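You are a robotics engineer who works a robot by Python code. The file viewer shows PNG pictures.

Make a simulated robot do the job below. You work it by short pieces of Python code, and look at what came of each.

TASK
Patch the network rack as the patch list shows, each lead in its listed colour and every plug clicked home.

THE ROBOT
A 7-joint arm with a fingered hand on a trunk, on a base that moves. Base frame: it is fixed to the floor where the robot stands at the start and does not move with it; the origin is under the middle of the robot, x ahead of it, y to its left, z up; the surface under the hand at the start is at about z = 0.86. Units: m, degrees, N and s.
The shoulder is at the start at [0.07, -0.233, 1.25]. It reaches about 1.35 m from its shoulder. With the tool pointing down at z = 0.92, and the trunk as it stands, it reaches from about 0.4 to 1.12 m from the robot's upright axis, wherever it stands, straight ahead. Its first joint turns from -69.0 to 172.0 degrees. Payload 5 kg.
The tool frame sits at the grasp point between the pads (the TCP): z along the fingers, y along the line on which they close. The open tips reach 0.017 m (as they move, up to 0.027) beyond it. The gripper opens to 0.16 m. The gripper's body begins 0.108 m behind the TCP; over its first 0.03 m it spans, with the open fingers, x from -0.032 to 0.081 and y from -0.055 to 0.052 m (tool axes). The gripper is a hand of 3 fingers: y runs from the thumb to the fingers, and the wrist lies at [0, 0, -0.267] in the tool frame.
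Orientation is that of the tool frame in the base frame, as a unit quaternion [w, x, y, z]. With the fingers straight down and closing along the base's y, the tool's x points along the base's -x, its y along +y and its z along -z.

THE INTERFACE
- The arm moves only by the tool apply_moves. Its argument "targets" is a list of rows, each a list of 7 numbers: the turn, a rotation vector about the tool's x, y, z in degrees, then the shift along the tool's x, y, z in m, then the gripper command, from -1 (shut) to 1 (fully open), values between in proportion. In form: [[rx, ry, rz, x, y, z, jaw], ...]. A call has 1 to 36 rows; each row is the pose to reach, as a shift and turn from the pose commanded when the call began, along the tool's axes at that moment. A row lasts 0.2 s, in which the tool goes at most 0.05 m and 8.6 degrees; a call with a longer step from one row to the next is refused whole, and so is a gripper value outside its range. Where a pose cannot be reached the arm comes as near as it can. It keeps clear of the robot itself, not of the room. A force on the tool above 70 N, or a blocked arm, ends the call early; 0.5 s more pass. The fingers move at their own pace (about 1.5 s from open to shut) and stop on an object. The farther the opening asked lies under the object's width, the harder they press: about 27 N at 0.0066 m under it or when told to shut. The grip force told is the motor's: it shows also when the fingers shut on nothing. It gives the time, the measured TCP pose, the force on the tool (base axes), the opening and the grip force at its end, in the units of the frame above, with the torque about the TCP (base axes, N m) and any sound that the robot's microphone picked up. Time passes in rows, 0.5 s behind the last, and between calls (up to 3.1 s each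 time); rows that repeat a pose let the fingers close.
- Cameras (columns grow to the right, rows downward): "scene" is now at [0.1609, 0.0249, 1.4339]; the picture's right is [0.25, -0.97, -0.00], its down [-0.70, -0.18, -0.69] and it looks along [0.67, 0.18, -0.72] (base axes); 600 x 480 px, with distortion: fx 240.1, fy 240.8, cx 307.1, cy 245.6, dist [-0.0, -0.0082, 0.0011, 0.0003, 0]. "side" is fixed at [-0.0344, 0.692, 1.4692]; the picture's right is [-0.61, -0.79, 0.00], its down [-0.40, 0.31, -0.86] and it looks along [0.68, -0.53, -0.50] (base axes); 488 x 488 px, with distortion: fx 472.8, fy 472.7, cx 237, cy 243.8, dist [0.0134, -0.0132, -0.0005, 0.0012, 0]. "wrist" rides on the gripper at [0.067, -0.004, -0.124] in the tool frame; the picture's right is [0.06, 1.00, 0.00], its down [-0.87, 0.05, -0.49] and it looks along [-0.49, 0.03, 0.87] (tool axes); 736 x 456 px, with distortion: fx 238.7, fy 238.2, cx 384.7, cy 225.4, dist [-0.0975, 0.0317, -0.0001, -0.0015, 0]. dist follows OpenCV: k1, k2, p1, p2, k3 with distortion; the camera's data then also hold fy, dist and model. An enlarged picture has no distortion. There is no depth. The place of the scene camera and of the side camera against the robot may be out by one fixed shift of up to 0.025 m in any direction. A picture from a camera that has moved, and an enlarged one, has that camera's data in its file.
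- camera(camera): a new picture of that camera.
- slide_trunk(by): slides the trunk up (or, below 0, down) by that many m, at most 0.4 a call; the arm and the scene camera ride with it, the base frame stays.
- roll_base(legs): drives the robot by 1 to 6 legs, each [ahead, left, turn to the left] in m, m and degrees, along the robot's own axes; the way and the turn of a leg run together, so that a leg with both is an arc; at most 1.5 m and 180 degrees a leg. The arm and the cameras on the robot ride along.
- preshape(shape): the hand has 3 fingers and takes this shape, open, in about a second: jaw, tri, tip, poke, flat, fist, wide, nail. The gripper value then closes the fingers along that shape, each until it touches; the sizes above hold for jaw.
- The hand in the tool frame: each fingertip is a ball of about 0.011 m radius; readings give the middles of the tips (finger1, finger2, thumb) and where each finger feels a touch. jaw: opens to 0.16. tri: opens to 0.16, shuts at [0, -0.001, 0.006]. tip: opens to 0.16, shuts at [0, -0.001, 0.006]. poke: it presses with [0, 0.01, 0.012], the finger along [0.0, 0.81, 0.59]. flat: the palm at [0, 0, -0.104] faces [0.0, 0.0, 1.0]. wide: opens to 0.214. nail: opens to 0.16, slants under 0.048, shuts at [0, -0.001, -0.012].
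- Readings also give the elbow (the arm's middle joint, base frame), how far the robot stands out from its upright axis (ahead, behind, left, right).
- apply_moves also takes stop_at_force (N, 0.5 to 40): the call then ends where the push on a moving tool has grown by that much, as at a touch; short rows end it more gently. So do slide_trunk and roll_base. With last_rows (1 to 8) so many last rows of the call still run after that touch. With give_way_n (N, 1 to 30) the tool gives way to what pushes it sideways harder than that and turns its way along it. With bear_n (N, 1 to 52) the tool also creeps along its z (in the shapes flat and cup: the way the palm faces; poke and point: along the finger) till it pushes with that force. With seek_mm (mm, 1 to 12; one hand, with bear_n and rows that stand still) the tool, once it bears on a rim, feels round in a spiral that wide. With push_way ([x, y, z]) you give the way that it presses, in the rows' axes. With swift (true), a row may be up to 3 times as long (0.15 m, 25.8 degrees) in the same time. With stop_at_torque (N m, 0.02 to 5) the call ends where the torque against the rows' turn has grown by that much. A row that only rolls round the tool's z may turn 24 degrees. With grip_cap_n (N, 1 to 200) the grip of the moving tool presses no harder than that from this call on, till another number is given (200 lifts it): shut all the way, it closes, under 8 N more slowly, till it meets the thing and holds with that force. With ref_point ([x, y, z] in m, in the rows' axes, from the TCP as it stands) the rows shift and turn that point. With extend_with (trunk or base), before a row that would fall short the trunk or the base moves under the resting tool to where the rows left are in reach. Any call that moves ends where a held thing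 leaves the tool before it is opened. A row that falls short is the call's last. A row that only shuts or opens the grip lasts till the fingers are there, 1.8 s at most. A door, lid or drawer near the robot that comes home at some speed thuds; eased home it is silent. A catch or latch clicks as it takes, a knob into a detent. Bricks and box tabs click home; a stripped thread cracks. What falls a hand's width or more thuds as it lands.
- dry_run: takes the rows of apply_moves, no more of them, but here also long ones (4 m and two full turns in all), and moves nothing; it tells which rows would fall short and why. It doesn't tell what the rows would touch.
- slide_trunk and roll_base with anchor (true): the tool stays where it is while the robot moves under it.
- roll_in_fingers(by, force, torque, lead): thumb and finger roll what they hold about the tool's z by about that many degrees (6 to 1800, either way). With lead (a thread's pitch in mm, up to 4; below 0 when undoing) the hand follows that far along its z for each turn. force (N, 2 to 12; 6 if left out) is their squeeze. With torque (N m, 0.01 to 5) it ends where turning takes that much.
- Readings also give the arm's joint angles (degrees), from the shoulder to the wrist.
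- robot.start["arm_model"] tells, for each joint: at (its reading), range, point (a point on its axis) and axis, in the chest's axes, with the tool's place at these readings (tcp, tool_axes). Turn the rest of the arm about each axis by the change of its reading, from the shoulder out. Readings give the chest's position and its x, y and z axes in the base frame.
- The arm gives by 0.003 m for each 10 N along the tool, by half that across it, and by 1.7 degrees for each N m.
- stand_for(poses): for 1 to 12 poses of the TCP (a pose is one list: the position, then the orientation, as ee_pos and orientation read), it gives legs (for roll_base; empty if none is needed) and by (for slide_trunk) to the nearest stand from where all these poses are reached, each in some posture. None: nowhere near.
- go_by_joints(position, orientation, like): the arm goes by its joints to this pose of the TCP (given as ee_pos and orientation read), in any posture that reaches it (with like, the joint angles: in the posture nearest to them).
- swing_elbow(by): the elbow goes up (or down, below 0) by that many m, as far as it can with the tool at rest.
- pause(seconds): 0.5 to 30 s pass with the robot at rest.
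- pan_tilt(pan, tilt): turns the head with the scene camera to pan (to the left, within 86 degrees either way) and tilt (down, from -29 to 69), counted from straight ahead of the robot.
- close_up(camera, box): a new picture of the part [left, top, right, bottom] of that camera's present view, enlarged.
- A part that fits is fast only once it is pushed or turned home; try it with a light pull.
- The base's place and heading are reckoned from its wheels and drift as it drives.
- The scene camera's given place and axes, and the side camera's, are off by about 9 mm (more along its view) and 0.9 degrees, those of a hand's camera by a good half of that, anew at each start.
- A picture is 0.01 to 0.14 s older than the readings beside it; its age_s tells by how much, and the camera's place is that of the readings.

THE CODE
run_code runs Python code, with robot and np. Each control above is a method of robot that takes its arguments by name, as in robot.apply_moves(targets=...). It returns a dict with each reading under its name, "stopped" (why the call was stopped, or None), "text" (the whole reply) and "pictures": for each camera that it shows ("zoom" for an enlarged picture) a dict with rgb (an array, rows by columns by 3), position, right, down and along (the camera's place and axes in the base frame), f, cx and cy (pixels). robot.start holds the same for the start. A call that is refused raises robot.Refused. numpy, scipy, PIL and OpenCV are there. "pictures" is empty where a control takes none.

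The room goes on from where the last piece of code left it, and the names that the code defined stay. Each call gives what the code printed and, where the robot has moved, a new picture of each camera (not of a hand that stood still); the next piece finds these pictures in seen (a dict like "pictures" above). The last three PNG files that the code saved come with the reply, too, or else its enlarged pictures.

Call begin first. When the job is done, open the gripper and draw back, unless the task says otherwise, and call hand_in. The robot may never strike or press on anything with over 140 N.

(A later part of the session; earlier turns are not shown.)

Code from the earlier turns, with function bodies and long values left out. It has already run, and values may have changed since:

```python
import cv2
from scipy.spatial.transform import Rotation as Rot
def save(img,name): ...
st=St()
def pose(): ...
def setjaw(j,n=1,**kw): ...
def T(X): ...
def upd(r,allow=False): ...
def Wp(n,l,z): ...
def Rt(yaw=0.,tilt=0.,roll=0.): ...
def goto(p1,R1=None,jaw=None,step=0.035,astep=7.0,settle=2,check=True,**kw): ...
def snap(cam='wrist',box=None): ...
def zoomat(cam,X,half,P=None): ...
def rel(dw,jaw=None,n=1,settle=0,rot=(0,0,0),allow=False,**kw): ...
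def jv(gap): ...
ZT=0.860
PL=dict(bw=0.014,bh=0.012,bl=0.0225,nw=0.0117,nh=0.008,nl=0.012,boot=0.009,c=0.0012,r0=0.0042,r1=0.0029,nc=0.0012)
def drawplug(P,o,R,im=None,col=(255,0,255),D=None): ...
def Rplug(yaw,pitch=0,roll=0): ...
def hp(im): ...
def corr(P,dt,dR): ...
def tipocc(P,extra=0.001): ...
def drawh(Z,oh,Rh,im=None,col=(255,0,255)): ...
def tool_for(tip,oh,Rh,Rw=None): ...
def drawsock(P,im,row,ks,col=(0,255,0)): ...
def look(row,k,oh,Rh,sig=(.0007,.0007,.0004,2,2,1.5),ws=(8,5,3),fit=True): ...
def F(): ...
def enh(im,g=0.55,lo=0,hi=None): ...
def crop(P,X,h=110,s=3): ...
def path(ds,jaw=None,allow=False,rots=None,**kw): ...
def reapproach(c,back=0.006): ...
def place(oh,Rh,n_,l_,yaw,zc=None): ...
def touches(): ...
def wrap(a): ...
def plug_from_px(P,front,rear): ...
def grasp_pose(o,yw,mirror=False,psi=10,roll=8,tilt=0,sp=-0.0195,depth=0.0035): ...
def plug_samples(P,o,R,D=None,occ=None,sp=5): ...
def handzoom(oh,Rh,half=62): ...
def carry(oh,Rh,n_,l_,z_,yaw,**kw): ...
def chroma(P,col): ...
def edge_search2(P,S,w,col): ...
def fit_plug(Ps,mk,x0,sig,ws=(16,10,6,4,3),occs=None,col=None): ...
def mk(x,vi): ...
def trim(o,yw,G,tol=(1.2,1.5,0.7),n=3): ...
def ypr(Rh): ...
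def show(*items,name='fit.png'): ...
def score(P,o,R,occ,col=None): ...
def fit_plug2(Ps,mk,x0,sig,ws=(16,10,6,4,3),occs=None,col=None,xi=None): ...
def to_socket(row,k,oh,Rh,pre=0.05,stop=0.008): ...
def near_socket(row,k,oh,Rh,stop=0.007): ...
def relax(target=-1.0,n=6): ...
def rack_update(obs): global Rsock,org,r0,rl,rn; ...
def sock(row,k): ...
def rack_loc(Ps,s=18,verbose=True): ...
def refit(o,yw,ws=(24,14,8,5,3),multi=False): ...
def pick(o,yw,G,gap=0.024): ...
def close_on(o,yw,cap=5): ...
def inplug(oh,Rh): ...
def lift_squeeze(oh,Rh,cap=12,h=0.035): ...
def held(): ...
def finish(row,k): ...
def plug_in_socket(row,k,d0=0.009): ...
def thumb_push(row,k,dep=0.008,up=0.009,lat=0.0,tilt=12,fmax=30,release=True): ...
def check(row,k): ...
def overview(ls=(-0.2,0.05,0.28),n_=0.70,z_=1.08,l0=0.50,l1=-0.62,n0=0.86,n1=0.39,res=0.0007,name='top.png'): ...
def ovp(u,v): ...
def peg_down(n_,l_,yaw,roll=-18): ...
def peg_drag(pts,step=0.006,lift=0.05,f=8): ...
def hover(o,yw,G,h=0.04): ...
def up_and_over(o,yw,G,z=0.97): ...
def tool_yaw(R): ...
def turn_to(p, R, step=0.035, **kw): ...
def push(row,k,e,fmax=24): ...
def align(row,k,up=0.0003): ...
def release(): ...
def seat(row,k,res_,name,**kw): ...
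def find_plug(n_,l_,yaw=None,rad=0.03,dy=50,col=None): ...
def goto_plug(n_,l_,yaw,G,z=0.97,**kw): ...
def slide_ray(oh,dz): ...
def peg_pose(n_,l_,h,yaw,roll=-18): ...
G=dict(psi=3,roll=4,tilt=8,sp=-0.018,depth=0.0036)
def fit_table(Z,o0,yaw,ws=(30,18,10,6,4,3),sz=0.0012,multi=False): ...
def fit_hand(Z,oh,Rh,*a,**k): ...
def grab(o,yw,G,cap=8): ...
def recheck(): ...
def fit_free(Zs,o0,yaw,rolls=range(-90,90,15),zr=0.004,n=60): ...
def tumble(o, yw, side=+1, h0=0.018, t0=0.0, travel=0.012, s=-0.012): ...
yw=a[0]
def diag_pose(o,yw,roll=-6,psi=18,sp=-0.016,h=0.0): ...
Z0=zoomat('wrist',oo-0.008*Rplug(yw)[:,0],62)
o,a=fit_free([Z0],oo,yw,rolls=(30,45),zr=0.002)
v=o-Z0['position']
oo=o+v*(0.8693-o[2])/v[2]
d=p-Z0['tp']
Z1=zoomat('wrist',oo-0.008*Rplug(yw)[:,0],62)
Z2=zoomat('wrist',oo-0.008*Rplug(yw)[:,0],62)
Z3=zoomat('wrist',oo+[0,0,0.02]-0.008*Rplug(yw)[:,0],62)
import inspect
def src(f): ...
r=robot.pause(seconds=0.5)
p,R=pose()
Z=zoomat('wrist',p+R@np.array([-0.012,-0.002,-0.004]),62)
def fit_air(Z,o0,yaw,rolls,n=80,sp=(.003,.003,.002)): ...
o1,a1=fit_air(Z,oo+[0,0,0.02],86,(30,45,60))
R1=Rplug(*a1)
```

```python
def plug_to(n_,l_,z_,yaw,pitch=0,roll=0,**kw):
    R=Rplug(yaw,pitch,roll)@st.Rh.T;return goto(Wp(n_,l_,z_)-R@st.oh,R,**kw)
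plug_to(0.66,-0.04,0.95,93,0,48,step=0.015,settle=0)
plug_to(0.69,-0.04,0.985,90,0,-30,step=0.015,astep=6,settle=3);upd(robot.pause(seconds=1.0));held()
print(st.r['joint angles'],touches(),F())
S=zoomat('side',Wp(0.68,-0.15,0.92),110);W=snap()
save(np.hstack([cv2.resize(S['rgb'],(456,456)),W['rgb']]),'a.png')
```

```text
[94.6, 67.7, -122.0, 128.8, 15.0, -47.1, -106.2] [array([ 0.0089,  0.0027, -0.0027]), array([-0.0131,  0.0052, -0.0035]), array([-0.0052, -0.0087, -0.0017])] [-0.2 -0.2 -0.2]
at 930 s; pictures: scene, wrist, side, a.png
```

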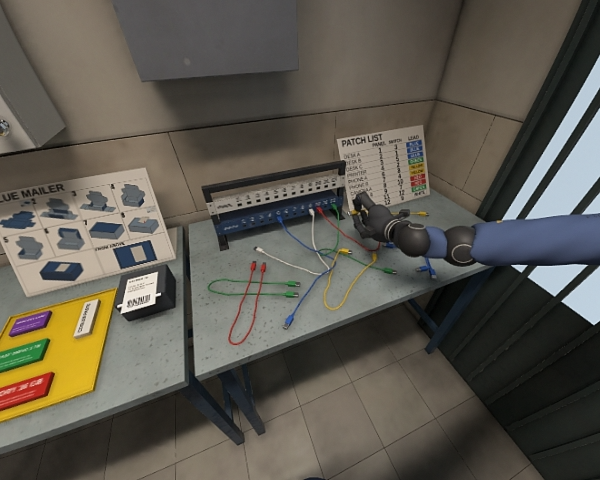

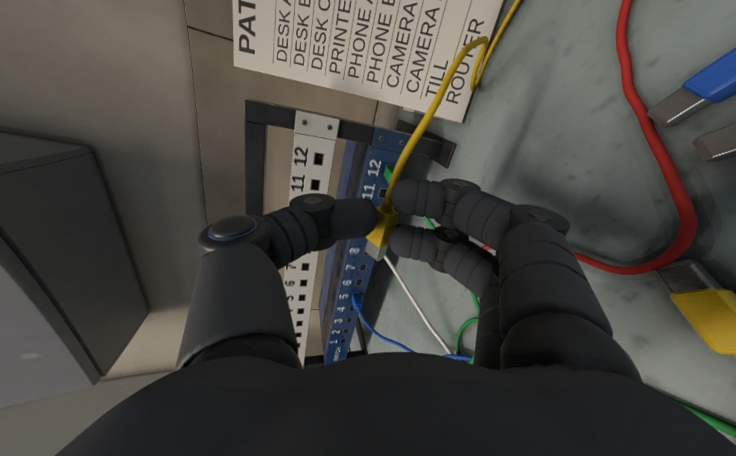

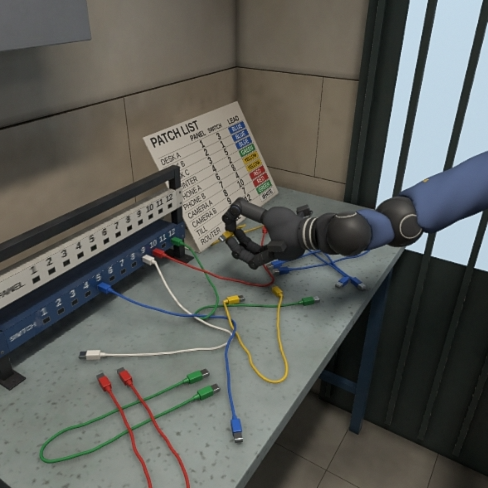

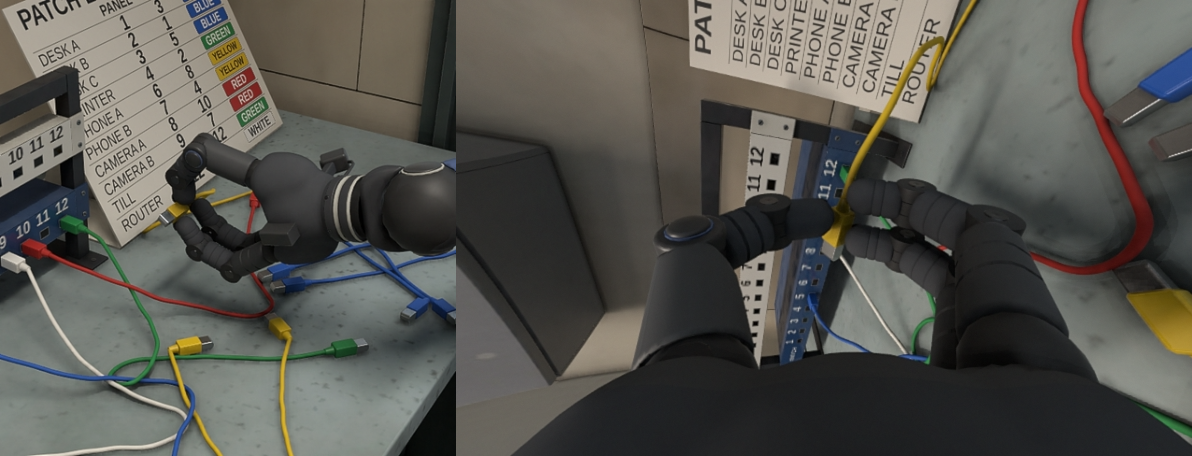

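```python
plug_to(0.70,-0.05,0.95,88,0,10,step=0.015,astep=6,settle=0)
plug_to(0.705,-0.07,0.895,85,0,30,step=0.012,astep=5,settle=3);upd(robot.pause(seconds=0.6));held()
W=snap();imA=W['rgb'].copy()
rel([0,0,-0.032],n=16,stop_at_force=1.5);p,R=pose();print(T(p+R@st.oh),touches())
setjaw(jv(0.016),n=2);upd(robot.pause(seconds=0.8));setjaw(jv(0.026),n=1);upd(robot.pause(seconds=0.5))
o1=p+R@st.oh
rel([0,0,0.012],n=4,settle=2);upd(robot.pause(seconds=0.6))
Z=zoomat('wrist',o1-0.008*Rplug(85)[:,0],62)
o1,a1=fit_free([Z],o1,85,rolls=(-15,0,15,30,45,60))
show(imA,drawplug(Z,o1,Rplug(*a1),enh(Z['rgb'],0.7)))
```

```text
STOPPED: stopped in row 15: the force on the tool changed by as much as was asked; the commanded pose now lies on the row's line, as far along as the tool got
[ 0.7046 -0.0717  0.869 ] [array([ 0.0088,  0.003 , -0.0027]), array([-0.0114,  0.0051, -0.0035]), array([-0.0044, -0.0091, -0.002 ])]
180 [ 0.7099 -0.0785  0.8704] [54.9 -7.2 29.9] 0.77
177 [ 0.71   -0.0776  0.8691] [56.  -6.  30.1] 0.65
165 [ 0.7103 -0.0776  0.8696] [ 53.8   2.2 -48. ] 0.71
at 944 s; pictures: scene, wrist, side, fit.png
```

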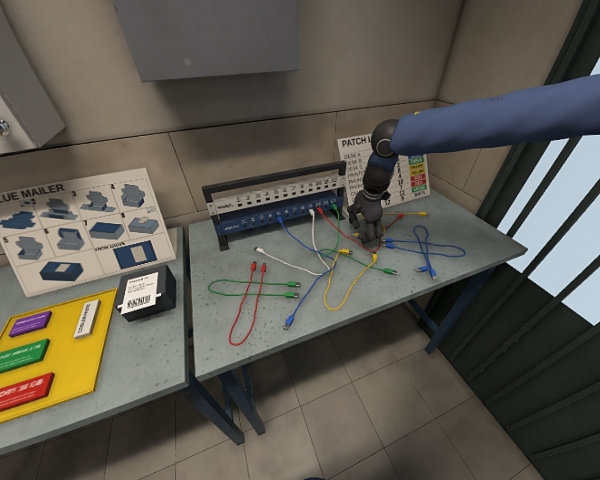

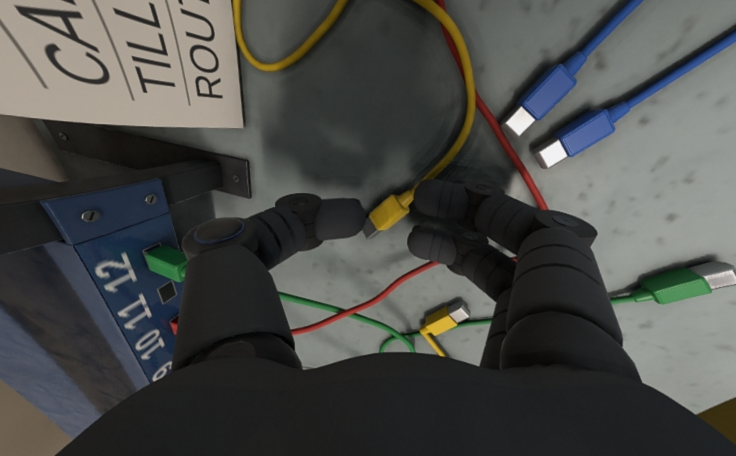

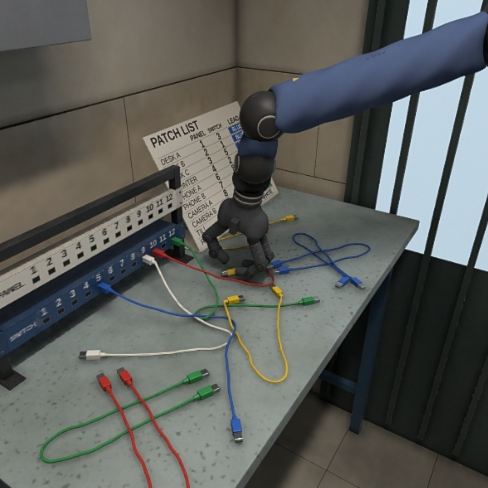

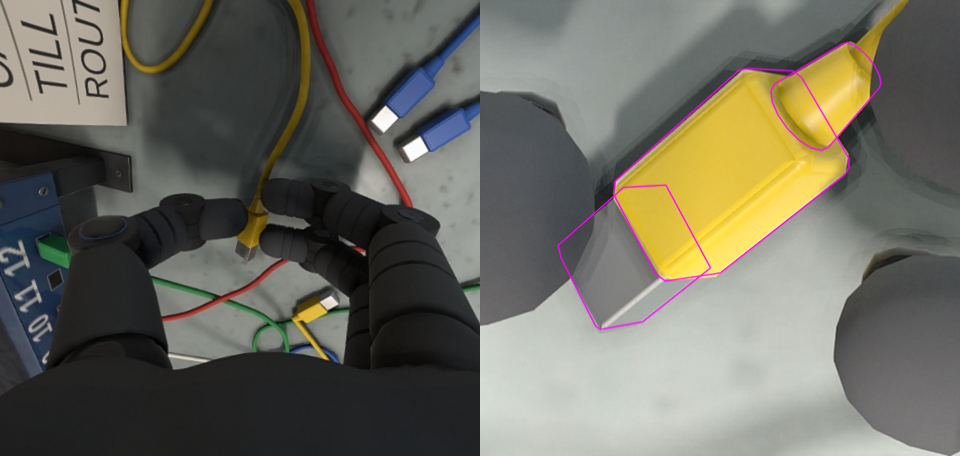

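```python
rel([0,0,0.03],n=6,settle=1)
p,R=grasp_pose(o1,55,**G);goto(p+[0,0,0.05],R,jaw=jv(0.046),settle=3);upd(robot.pause(seconds=0.8))
Z=zoomat('wrist',o1-0.008*Rplug(55)[:,0],62)
o1,a1=fit_free([Z],o1,55,rolls=(-15,0,15,30,45))
S=zoomat('side',Wp(0.72,-0.2,0.87),90)
show(cv2.resize(S['rgb'],(736,736))[140:596],drawplug(Z,o1,Rplug(*a1),enh(Z['rgb'],0.7)))
```

```text
168 [ 0.7095 -0.0774  0.871 ] [54.3 -4.2 28.3] 0.73
168 [ 0.7095 -0.0774  0.871 ] [54.3 -4.1 28.5] 0.72
168 [ 0.7095 -0.0773  0.8709] [54.3 -4.1 28.7] 0.73
at 949 s; pictures: scene, wrist, side, fit.png
```

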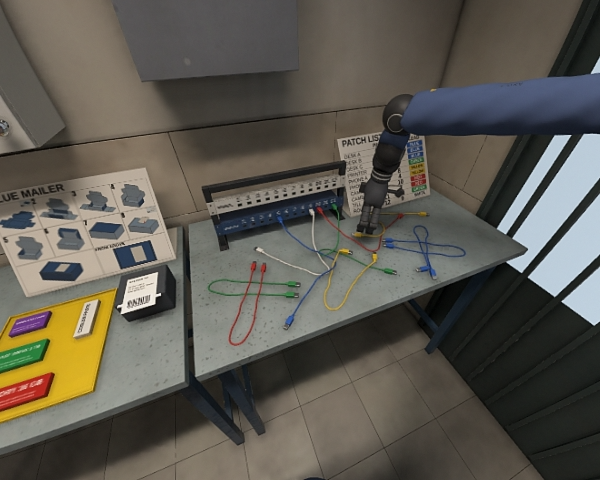

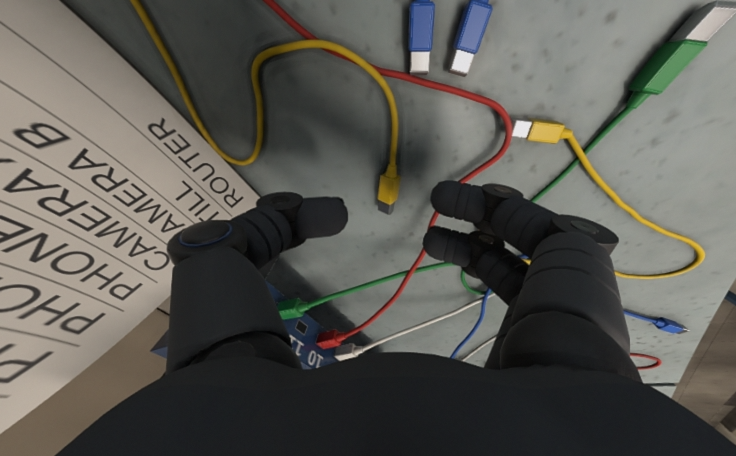

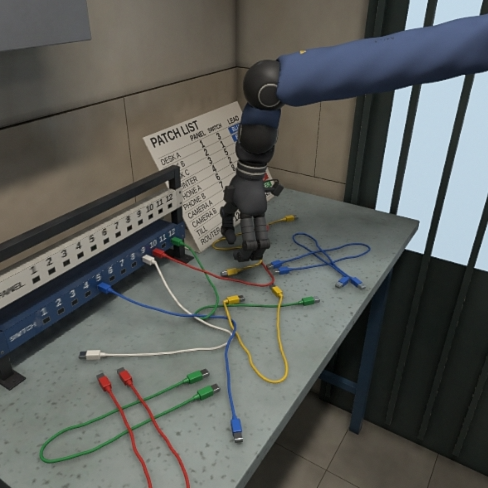

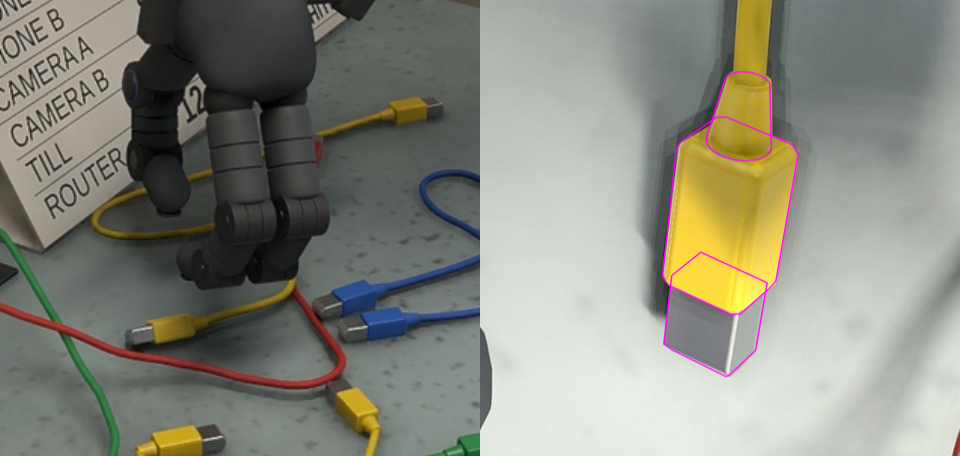

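```python
def gpose2(o,a,psi=3,roll=12,tilt=6,sp=-0.018,depth=0.004):
    Rp=Rplug(*a);R=Rp@Rplug(0).T@Rt(psi,tilt,roll);c=np.array([-0.0076,-0.0011,-0.0020])
    return o+Rp@[sp,0,PL['bh']/2-depth-0.0069*np.tan(np.radians(roll))]-R@c,R
def refit2(o,a,ws=(16,10,6,4,3),zs=0.001):
    Z=zoomat('wrist',o-0.008*Rplug(*a)[:,0],62);occ=tipocc(Z)
    def mk(x,vi): return x[:3].copy(),Rplug(x[3],x[4],x[5]),None
    x0=np.array([*o,*a]);rng=np.random.default_rng(1);C=x0+rng.normal(size=(200,6))*[.002,.002,0,4,2,3];sc=[score(Z,*mk(c,0)[:2],occ) for c in C];best=None
    for xi in [x0]+[C[j] for j in np.argsort(sc)[-3:]]:
        x,rms,sd=fit_plug2([Z],mk,x0,[.004,.004,zs,8,4,6],ws,[occ],xi=xi);s=score(Z,*mk(x,0)[:2],occ)
        if best is None or s>best[0]: best=(s,x,rms)
    s,x,rms=best;print('plug',T(x[:3]),x[3:].round(1),'sc %.0f rms %.2f'%(s,rms));return x[:3],x[3:],Z
G2=dict(psi=3,roll=13,tilt=6,sp=-0.018,depth=0.0036)
p,R=gpose2(o1,a1,**G2);goto(p+[0,0,0.03],R,jaw=jv(0.026),settle=2,grip_cap_n=5)
goto(p+[0,0,0.014],R,step=0.015,settle=3,stop_at_force=3);upd(robot.pause(seconds=1))
o1,a1,Z=refit2(o1,a1);im0=drawplug(Z,o1,Rplug(*a1),enh(Z['rgb'],0.7))
p,R=gpose2(o1,a1,**G2);d=p-Z['tp'];rot=np.degrees(Rot.from_matrix(R@Z['tR'].T).as_rotvec());print(T(d)*1000,rot)
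path([d*[.6,.6,.2],d*[1,1,.4]]+[d*[1,1,f] for f in(.55,.7,.8,.9,1,1,1)],rots=[rot*.6]+[rot]*8,stop_at_force=2);upd(robot.pause(seconds=0.6))
o1,a1,Z=refit2(o1,a1);p,R=gpose2(o1,a1,**G2);print('err',(Rplug(*a1).T@(Z['tp']-p)*1000).round(1),touches())
show(im0,drawplug(Z,o1,Rplug(*a1),enh(Z['rgb'],0.7)))
```

```text
plug [ 0.7099 -0.0786  0.8716] [55.4 -5.1 28.4] sc 166 rms 0.59
[ -0.8755  -4.3319 -13.5788] [-0.943   0.1493  1.188 ]
plug [ 0.7105 -0.0803  0.8724] [55.5 -5.1 28.4] sc 201 rms 0.59
err [ 0.3 -0.9 -0.3] [None, None, None]
at 955 s; pictures: scene, wrist, side, fit.png
```

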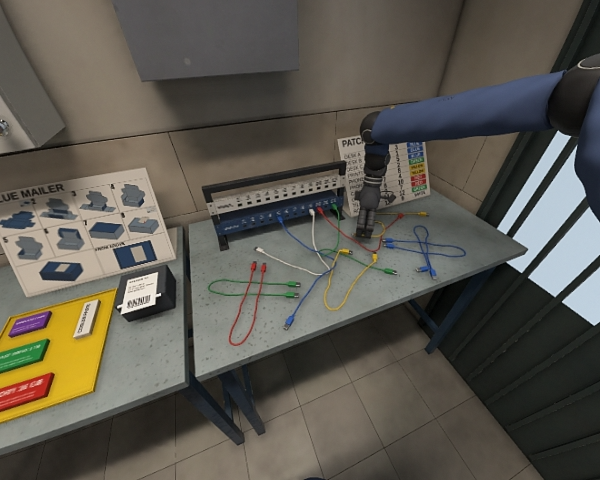

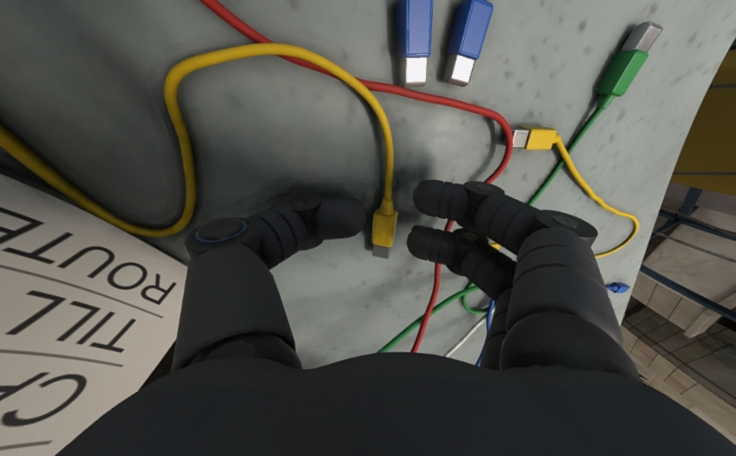

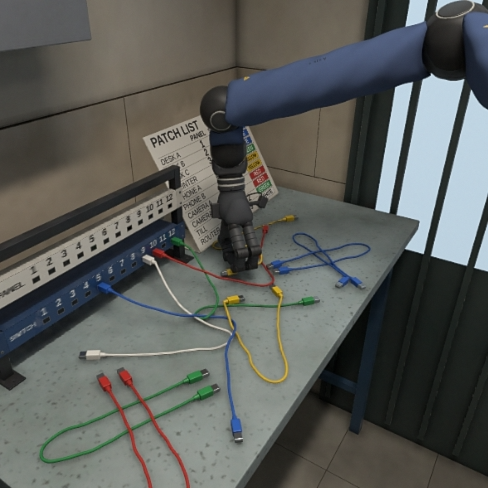

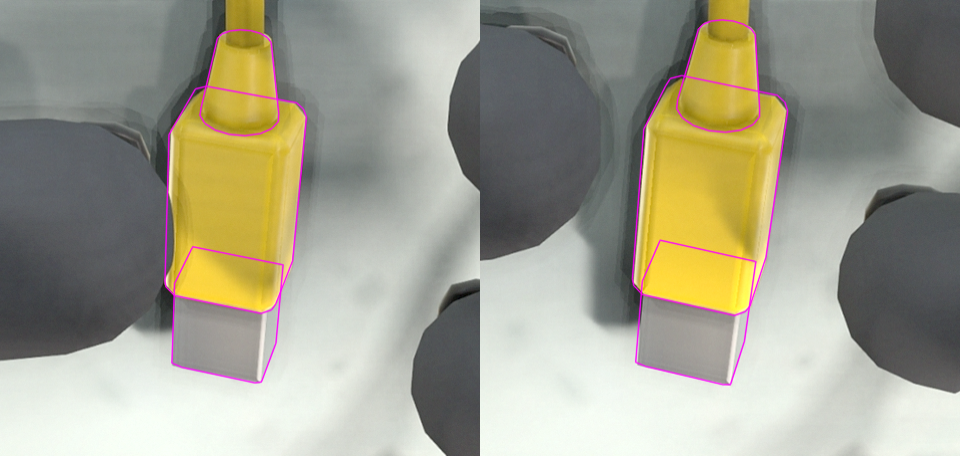

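```python
v=o1-0.006*Rplug(*a1)[:,0]-Z['position'];o2=o1+v*(-0.0025)/v[2]
p,R=gpose2(o2,a1,**G2);rel(p-Z['tp'],n=4,settle=2,stop_at_force=2);upd(robot.pause(seconds=0.5));print(touches())
setjaw(-1,n=1,grip_cap_n=5);upd(robot.pause(seconds=1.5));print('grip',st.r['gripper_force'],st.r['fingertips'],touches())
Z=zoomat('wrist',o2-0.008*Rplug(*a1)[:,0],62)
oh,Rh=Z['tR'].T@(o2-Z['tp']),Z['tR'].T@Rplug(*a1)
st.oh,st.Rh=fit_hand(Z,oh,Rh,(.002,.002,.001,7,4,8),multi=True);print(st.oh*1000,ypr(st.Rh),inplug(st.oh,st.Rh))
im0=drawh(Z,st.oh,st.Rh,enh(Z['rgb'],0.7));show(im0)
```

```text
[None, None, None]
grip 5.2 [[0.015, 0.0079, -0.0131], [-0.0151, 0.0145, -0.0103], [-0.0004, -0.0154, -0.0129]] [None, array([-0.009 ,  0.0064, -0.0007]), array([-0.0068, -0.0066, -0.0026])]
in hand d mm [0.6 3.1 0.7] ypr [  0.7   0.4 -11.1] rms 0.56 score 97 sd [0.3 0.  0.5 0.2 0.4 0.9]
[-24.7494   0.3894   1.3443] [1.3 6.1 2. ] [None, [-16.0, 5.7, 0.2], [-18.1, -7.3, 2.3]]
at 961 s; pictures: scene, wrist, side, fit.png
```

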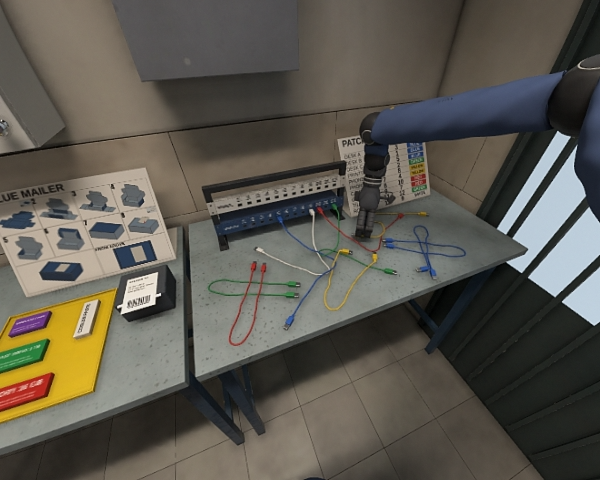

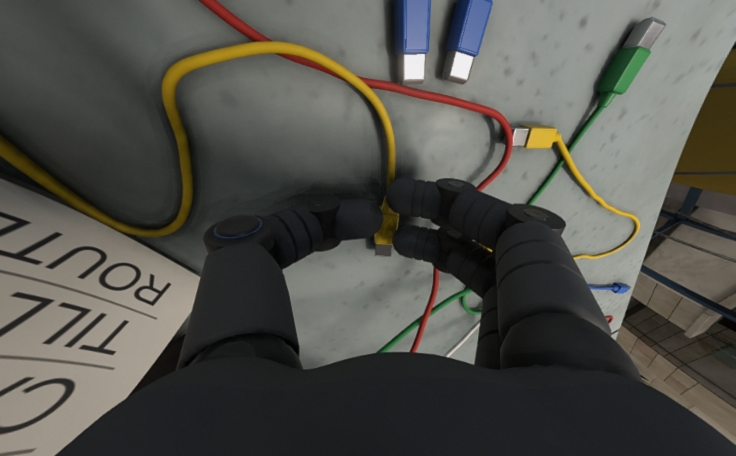

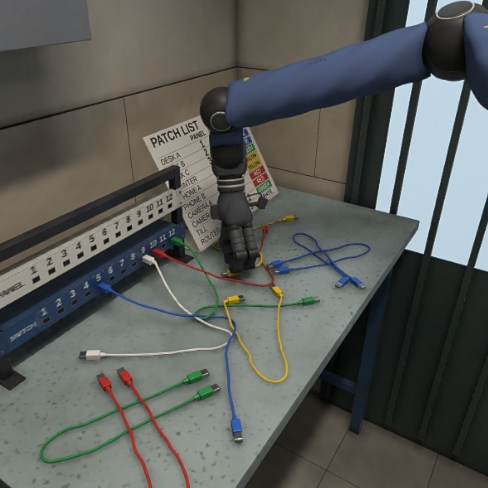

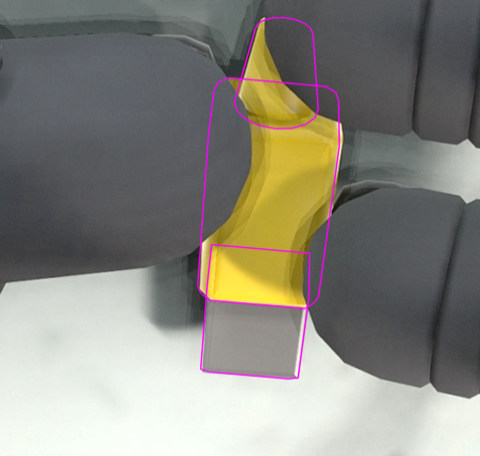

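```python
rel([0,0,0.005],n=2,settle=1)
p,R=pose();oc=T(p+R@st.oh);print(oc)
plug_to(oc[0],oc[1],0.873,55,0,-4,step=0.01,astep=4,settle=3);held()
rel([0,0,-0.011],n=11,stop_at_force=1.5);p,R=pose();print(T(p+R@st.oh),touches(),st.r['force'])
setjaw(jv(0.018),n=2);upd(robot.pause(seconds=0.8));print(st.r['fingertips'],touches())
o1=p+R@st.oh;o1[2]=ZT+0.006
o1,a1,Z=refit2(o1,np.array([55,0,5.]),zs=0.0005);print('oh',Z['tR'].T@(o1-Z['tp'])*1000,ypr(Z['tR'].T@Rplug(*a1)))
show(drawplug(Z,o1,Rplug(*a1),enh(Z['rgb'],0.7)))
```

```text
[ 0.7067 -0.0772  0.8741]
STOPPED: stopped in row 6: the force on the tool changed by as much as was asked; the commanded pose now lies on the row's line, as far along as the tool got
[ 0.7082 -0.0773  0.8701] [None, array([-0.009 ,  0.0067, -0.0012]), array([-0.0075, -0.007 , -0.0006])] [-0.7, -0.9, -0.7]
[[0.0153, 0.0193, -0.0121], [-0.0151, 0.0192, -0.0119], [0.0, -0.0214, -0.0125]] [None, None, None]
plug [ 0.7065 -0.0749  0.8679] [54.3 -0.7 22.8] sc 167 rms 0.81
oh [-26.2415   3.1926   2.8358] [ 4.9  4.9 29. ]
at 967 s; pictures: scene, wrist, side, fit.png
```

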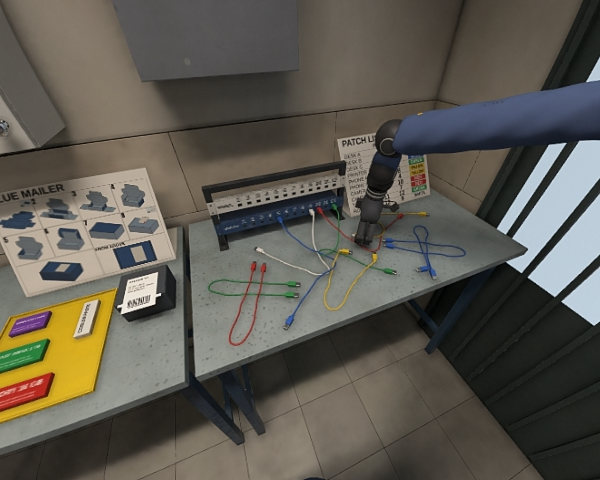

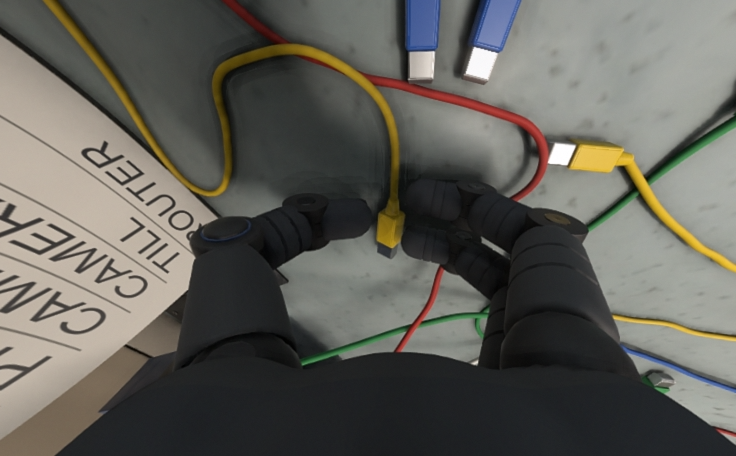

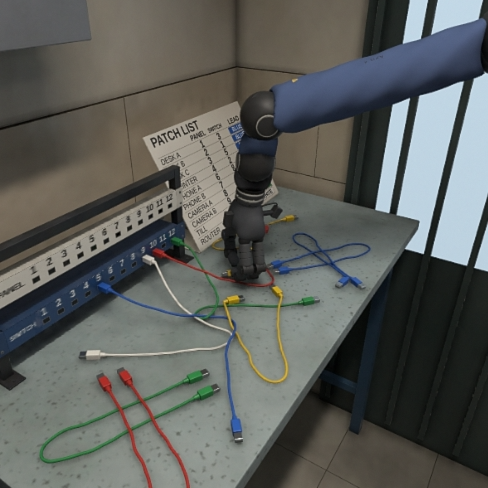

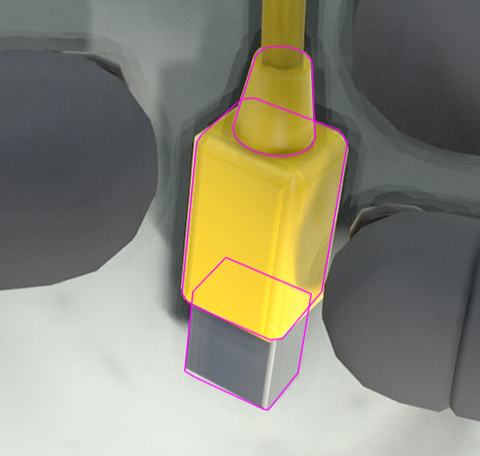

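```python
G2=dict(psi=3,roll=12,tilt=8,sp=-0.018,depth=0.0036)
p,R=gpose2(o1,a1,**G2);p0,_=pose()
goto(p+[0,0,0.004],R,jaw=jv(0.022),step=0.01,astep=4,settle=3,stop_at_force=2);upd(robot.pause(seconds=0.6))
o1,a1,Z=refit2(o1,a1,zs=0.0007);p,R=gpose2(o1,a1,**G2);d=p-Z['tp'];print(T(d)*1000,a1)
rel([d[0],d[1],-0.001],n=2,settle=2,stop_at_force=2)
rel([0,0,-0.010],n=12,stop_at_force=1.5);p,R=pose();t=touches();print(T(p),t,[None if x is None else T(p+R@x) for x in t])
rel([0,0,0.0015],n=2,settle=2);upd(robot.pause(seconds=0.5))
o1,a1,Z=refit2(o1,a1,zs=0.0007);oh,Rh=Z['tR'].T@(o1-Z['tp']),Z['tR'].T@Rplug(*a1);print('axis at contact',(oh-0.018*Rh[:,0])*1000,ypr(Rh),touches())
show(drawplug(Z,o1,Rplug(*a1),enh(Z['rgb'],0.7)))
```

```text
plug [ 0.7077 -0.0754  0.8704] [54.9 -2.1 26.1] sc 199 rms 0.72
[ 0.0043 -0.8577 -0.7904] [54.8885 -2.146  26.0717]
STOPPED: stopped in row 9: the force on the tool changed by as much as was asked; the commanded pose now lies on the row's line, as far along as the tool got
[ 0.691  -0.0966  0.8635] [None, None, None] [None, None, None]
plug [ 0.7072 -0.0764  0.87  ] [55.1 -2.7 25.6] sc 189 rms 0.73
axis at contact [-8.1883 -1.8984 -5.2906] [ 3.6 10.1 15. ] [None, None, None]
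at 975 s; pictures: scene, wrist, side, fit.png
```

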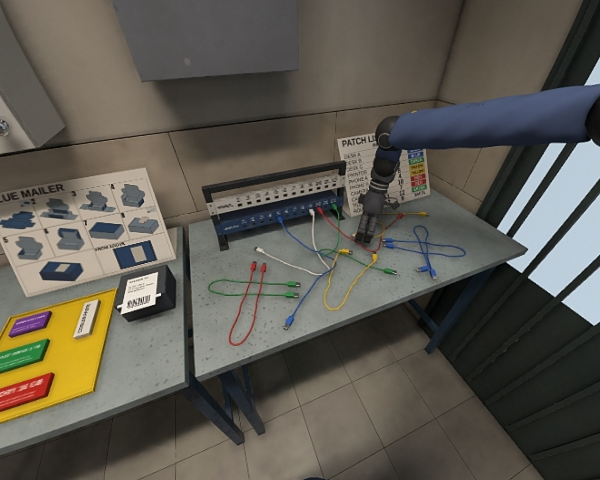

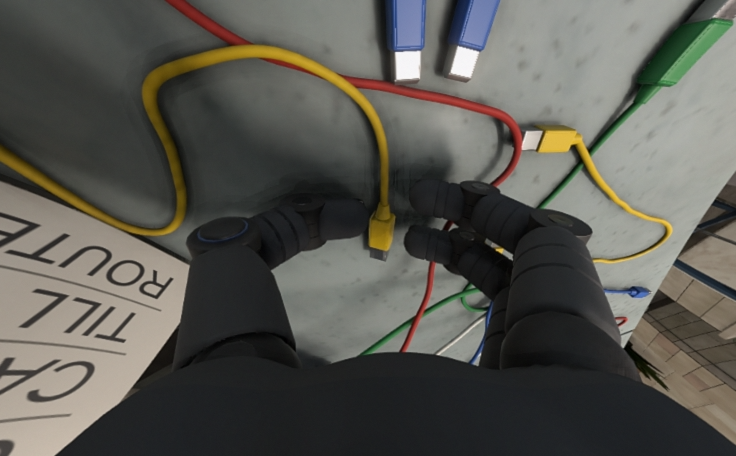

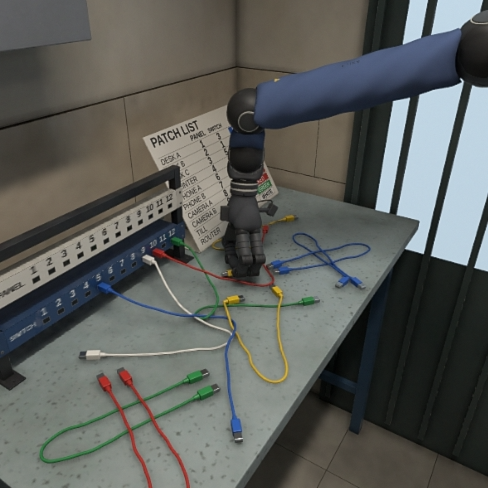

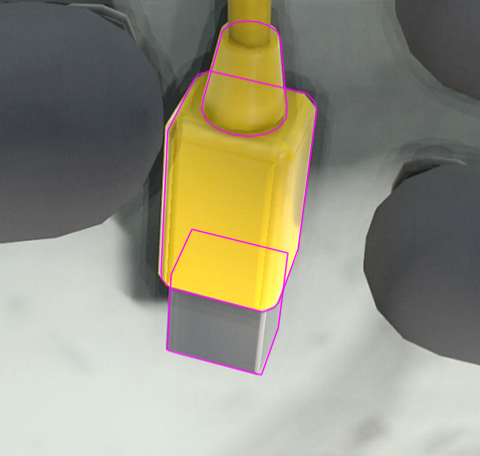

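```python
rel([0,0,0.0028],n=2,settle=2);upd(robot.pause(seconds=0.4))
setjaw(-1,n=1,grip_cap_n=5);upd(robot.pause(seconds=1.5));print('grip',st.r['gripper_force'],st.r['fingertips'],touches())
Z=zoomat('wrist',o1-0.008*Rplug(*a1)[:,0],62)
oh,Rh=Z['tR'].T@(o1-Z['tp']),Z['tR'].T@Rplug(*a1)
st.oh,st.Rh=fit_hand(Z,oh,Rh,(.002,.002,.001,7,4,8),multi=True);print(st.oh*1000,ypr(st.Rh),inplug(st.oh,st.Rh))
im0=drawh(Z,st.oh,st.Rh,enh(Z['rgb'],0.7))
st.oh,st.Rh,Z2=lift_squeeze(st.oh,st.Rh,7)
show(im0,drawh(Z2,st.oh,st.Rh,enh(Z2['rgb'],0.7)))
```

```text
Traceback (most recent call last):
  File "code99", line 1, in <module>
    rel([0,0,0.0028],n=2,settle=2);upd(robot.pause(seconds=0.4))
                                       ~~~~~~~~~~~^^^^^^^^^^^^^
Refused: 0.4 is not a number from 0.5 to 30
at 976 s; pictures: scene, wrist, side
```

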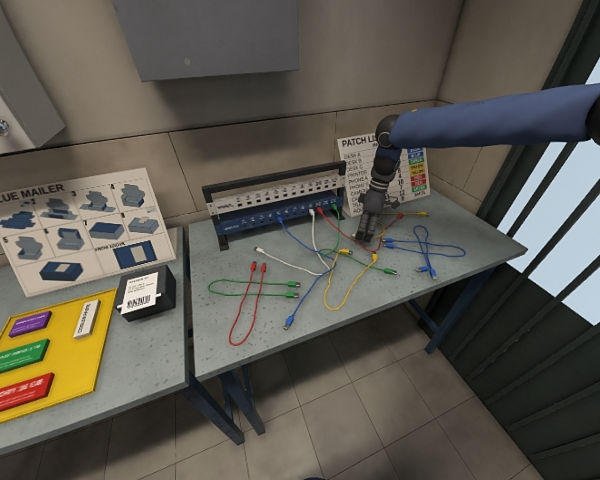

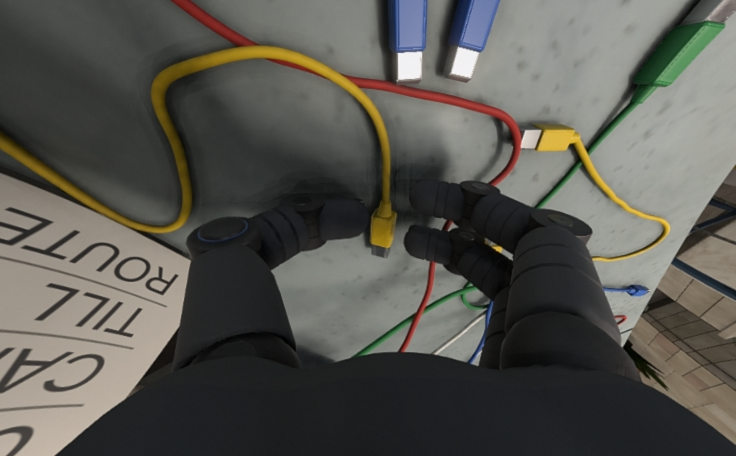

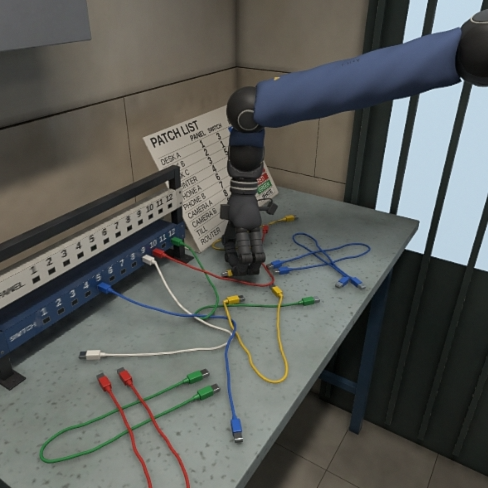

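```python
setjaw(-1,n=1,grip_cap_n=5);upd(robot.pause(seconds=1.5));print('grip',st.r['gripper_force'],st.r['fingertips'],touches())
Z=zoomat('wrist',o1-0.008*Rplug(*a1)[:,0],62)
oh,Rh=Z['tR'].T@(o1-Z['tp']),Z['tR'].T@Rplug(*a1)
st.oh,st.Rh=fit_hand(Z,oh,Rh,(.002,.002,.001,7,4,8),multi=True);print(st.oh*1000,ypr(st.Rh),inplug(st.oh,st.Rh))
im0=drawh(Z,st.oh,st.Rh,enh(Z['rgb'],0.7))
st.oh,st.Rh,Z2=lift_squeeze(st.oh,st.Rh,7)
show(im0,drawh(Z2,st.oh,st.Rh,enh(Z2['rgb'],0.7)))
```

```text
grip 5.3 [[0.0149, 0.0094, -0.0119], [-0.0147, 0.0131, -0.0109], [-0.0003, -0.0159, -0.0125]] [None, array([-0.0109,  0.0064, -0.0022]), array([-0.0071, -0.0081, -0.0017])]
in hand d mm [ 0.5  2.2 -0.5] ypr [-1.1 -0.1 -5.3] rms 0.59 score 94 sd [0.3 0.1 0.6 0.2 0.4 0.7]
[-24.6385   0.4091   1.1744] [ 3.9 10.7  9.6] [None, [-14.3, 5.5, -0.3], [-17.4, -9.1, 0.9]]
grip 7.3 [[0.0149, 0.0094, -0.0119], [-0.0147, 0.0131, -0.0109], [0.0001, -0.0147, -0.0134]] [None, array([-0.0091,  0.0073, -0.0007]), array([-0.006 , -0.0081, -0.0018])]
in hand d mm [-0.5  0.   1.2] ypr [-0.  -1.   1.6] rms 0.49 score 83 sd [0.4 0.1 0.7 0.2 0.4 0.8]
oh [-25.    0.6   2.6] psi,tilt,roll [ 4.3 11.5 11.3] contacts on plug [None, [-16.5, 6.0, -1.3], [-19.2, -9.1, 2.1]]
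at 982 s; pictures: scene, wrist, side, fit.png
```

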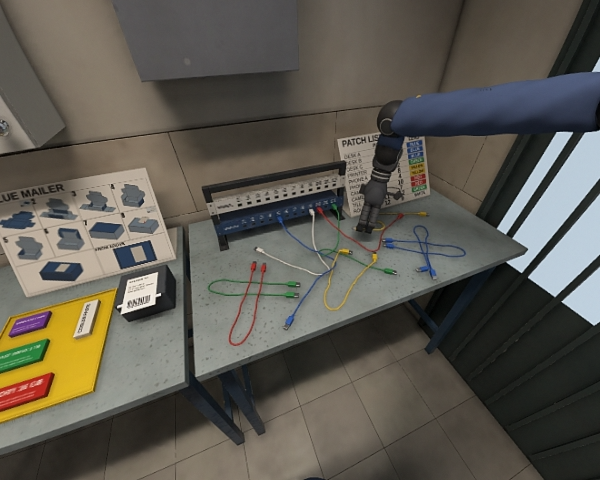

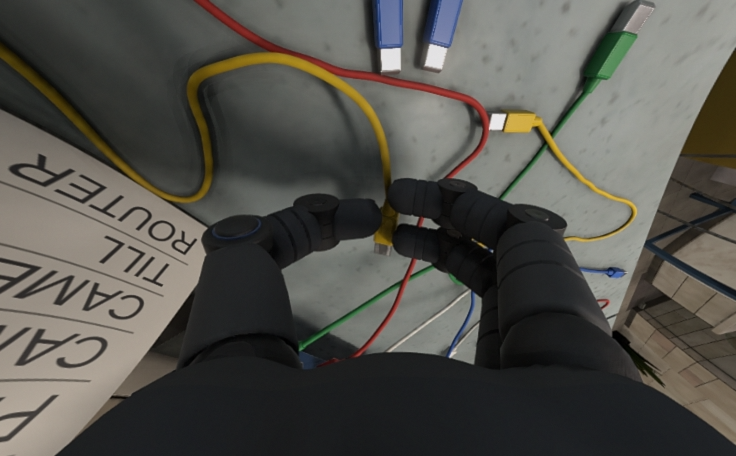

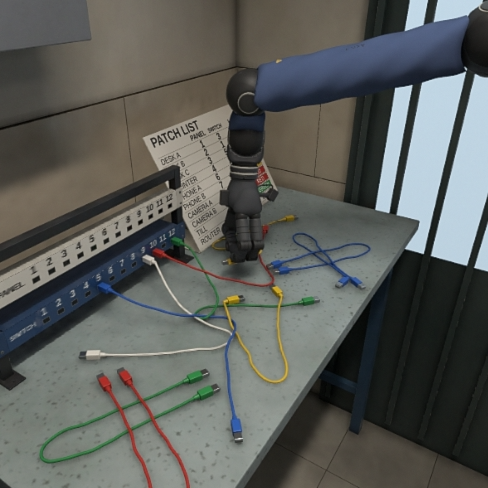

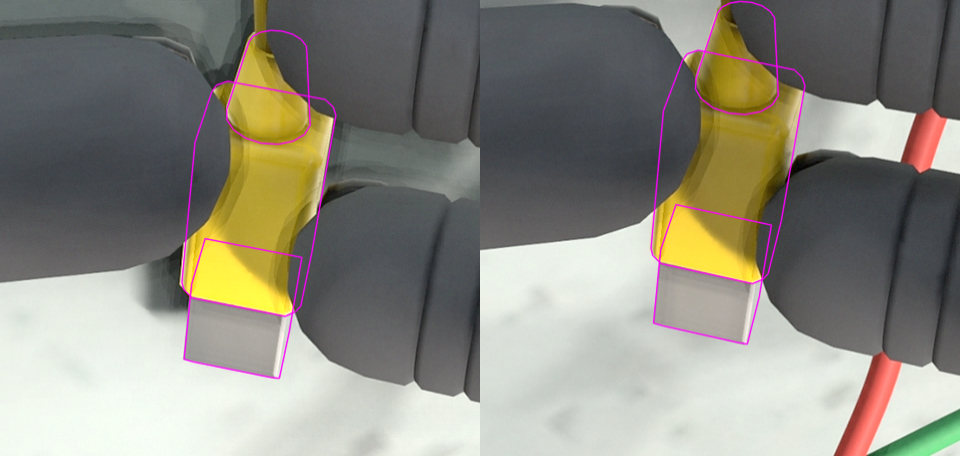

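```python
pc,Rc_=Z['tp'].copy(),Z['tR'].copy()
goto(pc+[0,0,0.0005],Rc_,step=0.008,settle=3,stop_at_force=2);setjaw(jv(0.020),n=2);upd(robot.pause(seconds=0.8))
rel([0,0,-0.0033],n=4,settle=2);upd(robot.pause(seconds=0.5));print(T(pose()[0]),T(pc),st.r['mean force'],touches())
o1[2]=0.8678;o1,a1,Z=refit2(o1,a1,zs=0.0001);oh,Rh=Z['tR'].T@(o1-Z['tp']),Z['tR'].T@Rplug(*a1);print('axis at contact',(oh-0.018*Rh[:,0])*1000,ypr(Rh),touches())
show(drawplug(Z,o1,Rplug(*a1),enh(Z['rgb'],0.7)))
```

```text
[ 0.6919 -0.0945  0.8672] [ 0.6916 -0.0961  0.8681] [-0.12, -0.07, 0.2] [None, None, None]
plug [ 0.7046 -0.0695  0.8679] [54.7  6.7 30. ] sc 181 rms 0.80
axis at contact [-9.6335  3.4275  2.7282] [-0.1  1.5 19.1] [None, None, None]
at 988 s; pictures: scene, wrist, side, fit.png
```

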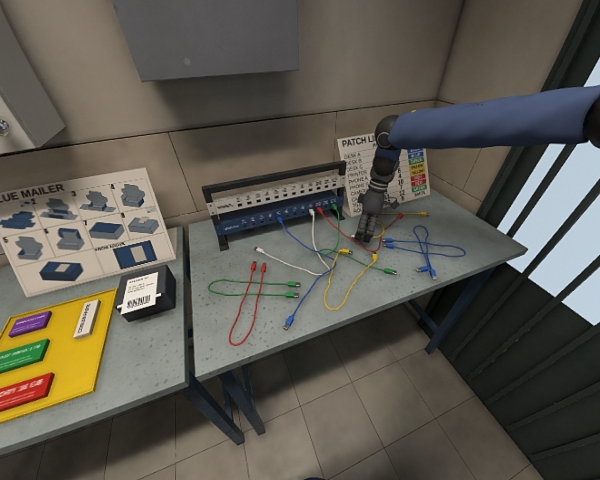

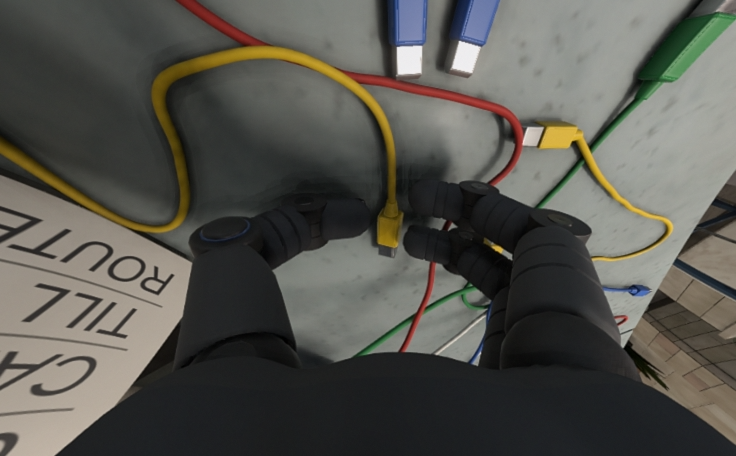

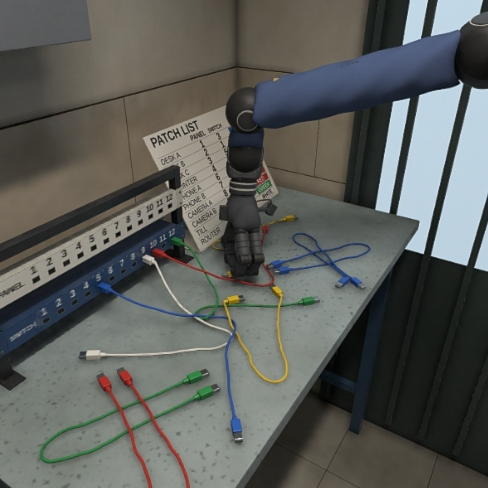

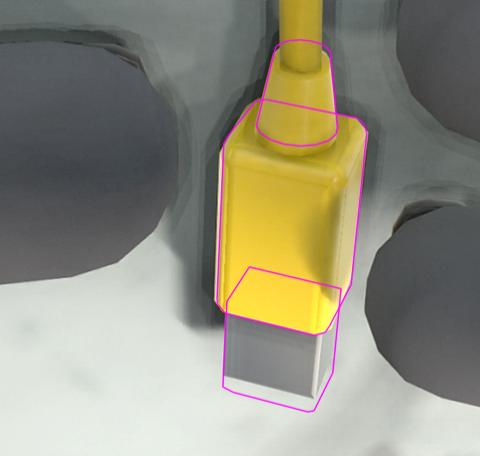

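```python
def at_height(o,a,Z,z):
    v=o-0.006*Rplug(*a)[:,0]-Z['position'];return o+v*(z-o[2])/v[2]
o1,a1,Z=refit2(o1+[0,0,0.002]-0.002*Rplug(55)[:,0],np.array([55,-3,28.]),zs=0.001);im0=drawplug(Z,o1,Rplug(*a1),enh(Z['rgb'],0.7))
o2=at_height(o1,a1,Z,0.8680)
G2=dict(psi=3,roll=14,tilt=8,sp=-0.018,depth=0.0036)
p,R=gpose2(o2,a1,**G2);p[2]=0.8652;d=p-Z['tp'];rot=np.degrees(Rot.from_matrix(R@Z['tR'].T).as_rotvec());print(T(d)*1000,rot)
rel(d,rot=rot,n=5,settle=3);upd(robot.pause(seconds=0.5));print(T(pose()[0]),st.r['mean force'],touches())
p0,R0=pose()
if p0[2]>0.8657: rel([0,0,0.8652-p0[2]],n=2,settle=3);upd(robot.pause(seconds=0.5));print(T(pose()[0]),st.r['mean force'],touches())
setjaw(-1,n=1,grip_cap_n=5);upd(robot.pause(seconds=1.5));print('grip',st.r['gripper_force'],st.r['fingertips'],touches())
Z=zoomat('wrist',o2-0.008*Rplug(*a1)[:,0],62)
oh,Rh=Z['tR'].T@(o2-Z['tp']),Z['tR'].T@Rplug(*a1);print(oh*1000)
st.oh,st.Rh=fit_hand(Z,oh,Rh,(.002,.002,.0003,7,4,8),multi=True);print(st.oh*1000,ypr(st.Rh),inplug(st.oh,st.Rh))
show(im0,drawh(Z,st.oh,st.Rh,enh(Z['rgb'],0.7)))
```

```text
plug [ 0.7033 -0.0724  0.8701] [56.9 -2.7 26.1] sc 195 rms 0.74
[-2.6695  3.1699 -1.2767] [-1.7215  1.7974  2.3678]
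[ 0.6888 -0.0932  0.866 ] [0.03, 0.17, 0.06] [None, None, None]
[ 0.6889 -0.0927  0.8639] [-0.18, -0.43, 0.13] [None, None, None]
grip 3.1 [[0.0146, 0.0073, -0.011], [-0.0149, 0.0171, -0.0104], [0.0005, -0.0176, -0.0138]] [None, array([-0.0167,  0.0085, -0.008 ]), array([-0.0032, -0.0084, -0.0093])]
[-26.6108  -0.0179  -0.6995]
in hand d mm [-0.2  1.6 -0.2] ypr [ 7.9  0.  -5.8] rms 0.68 score 118 sd [0.2 0.  0.3 0.2 0.3 0.6]
[-26.7374   3.7868  -1.4976] [-5.8  7.6  8.3] [None, [-10.1, 6.7, 4.4], [-25.6, -8.4, 6.3]]
at 994 s; pictures: scene, wrist, side, fit.png
```

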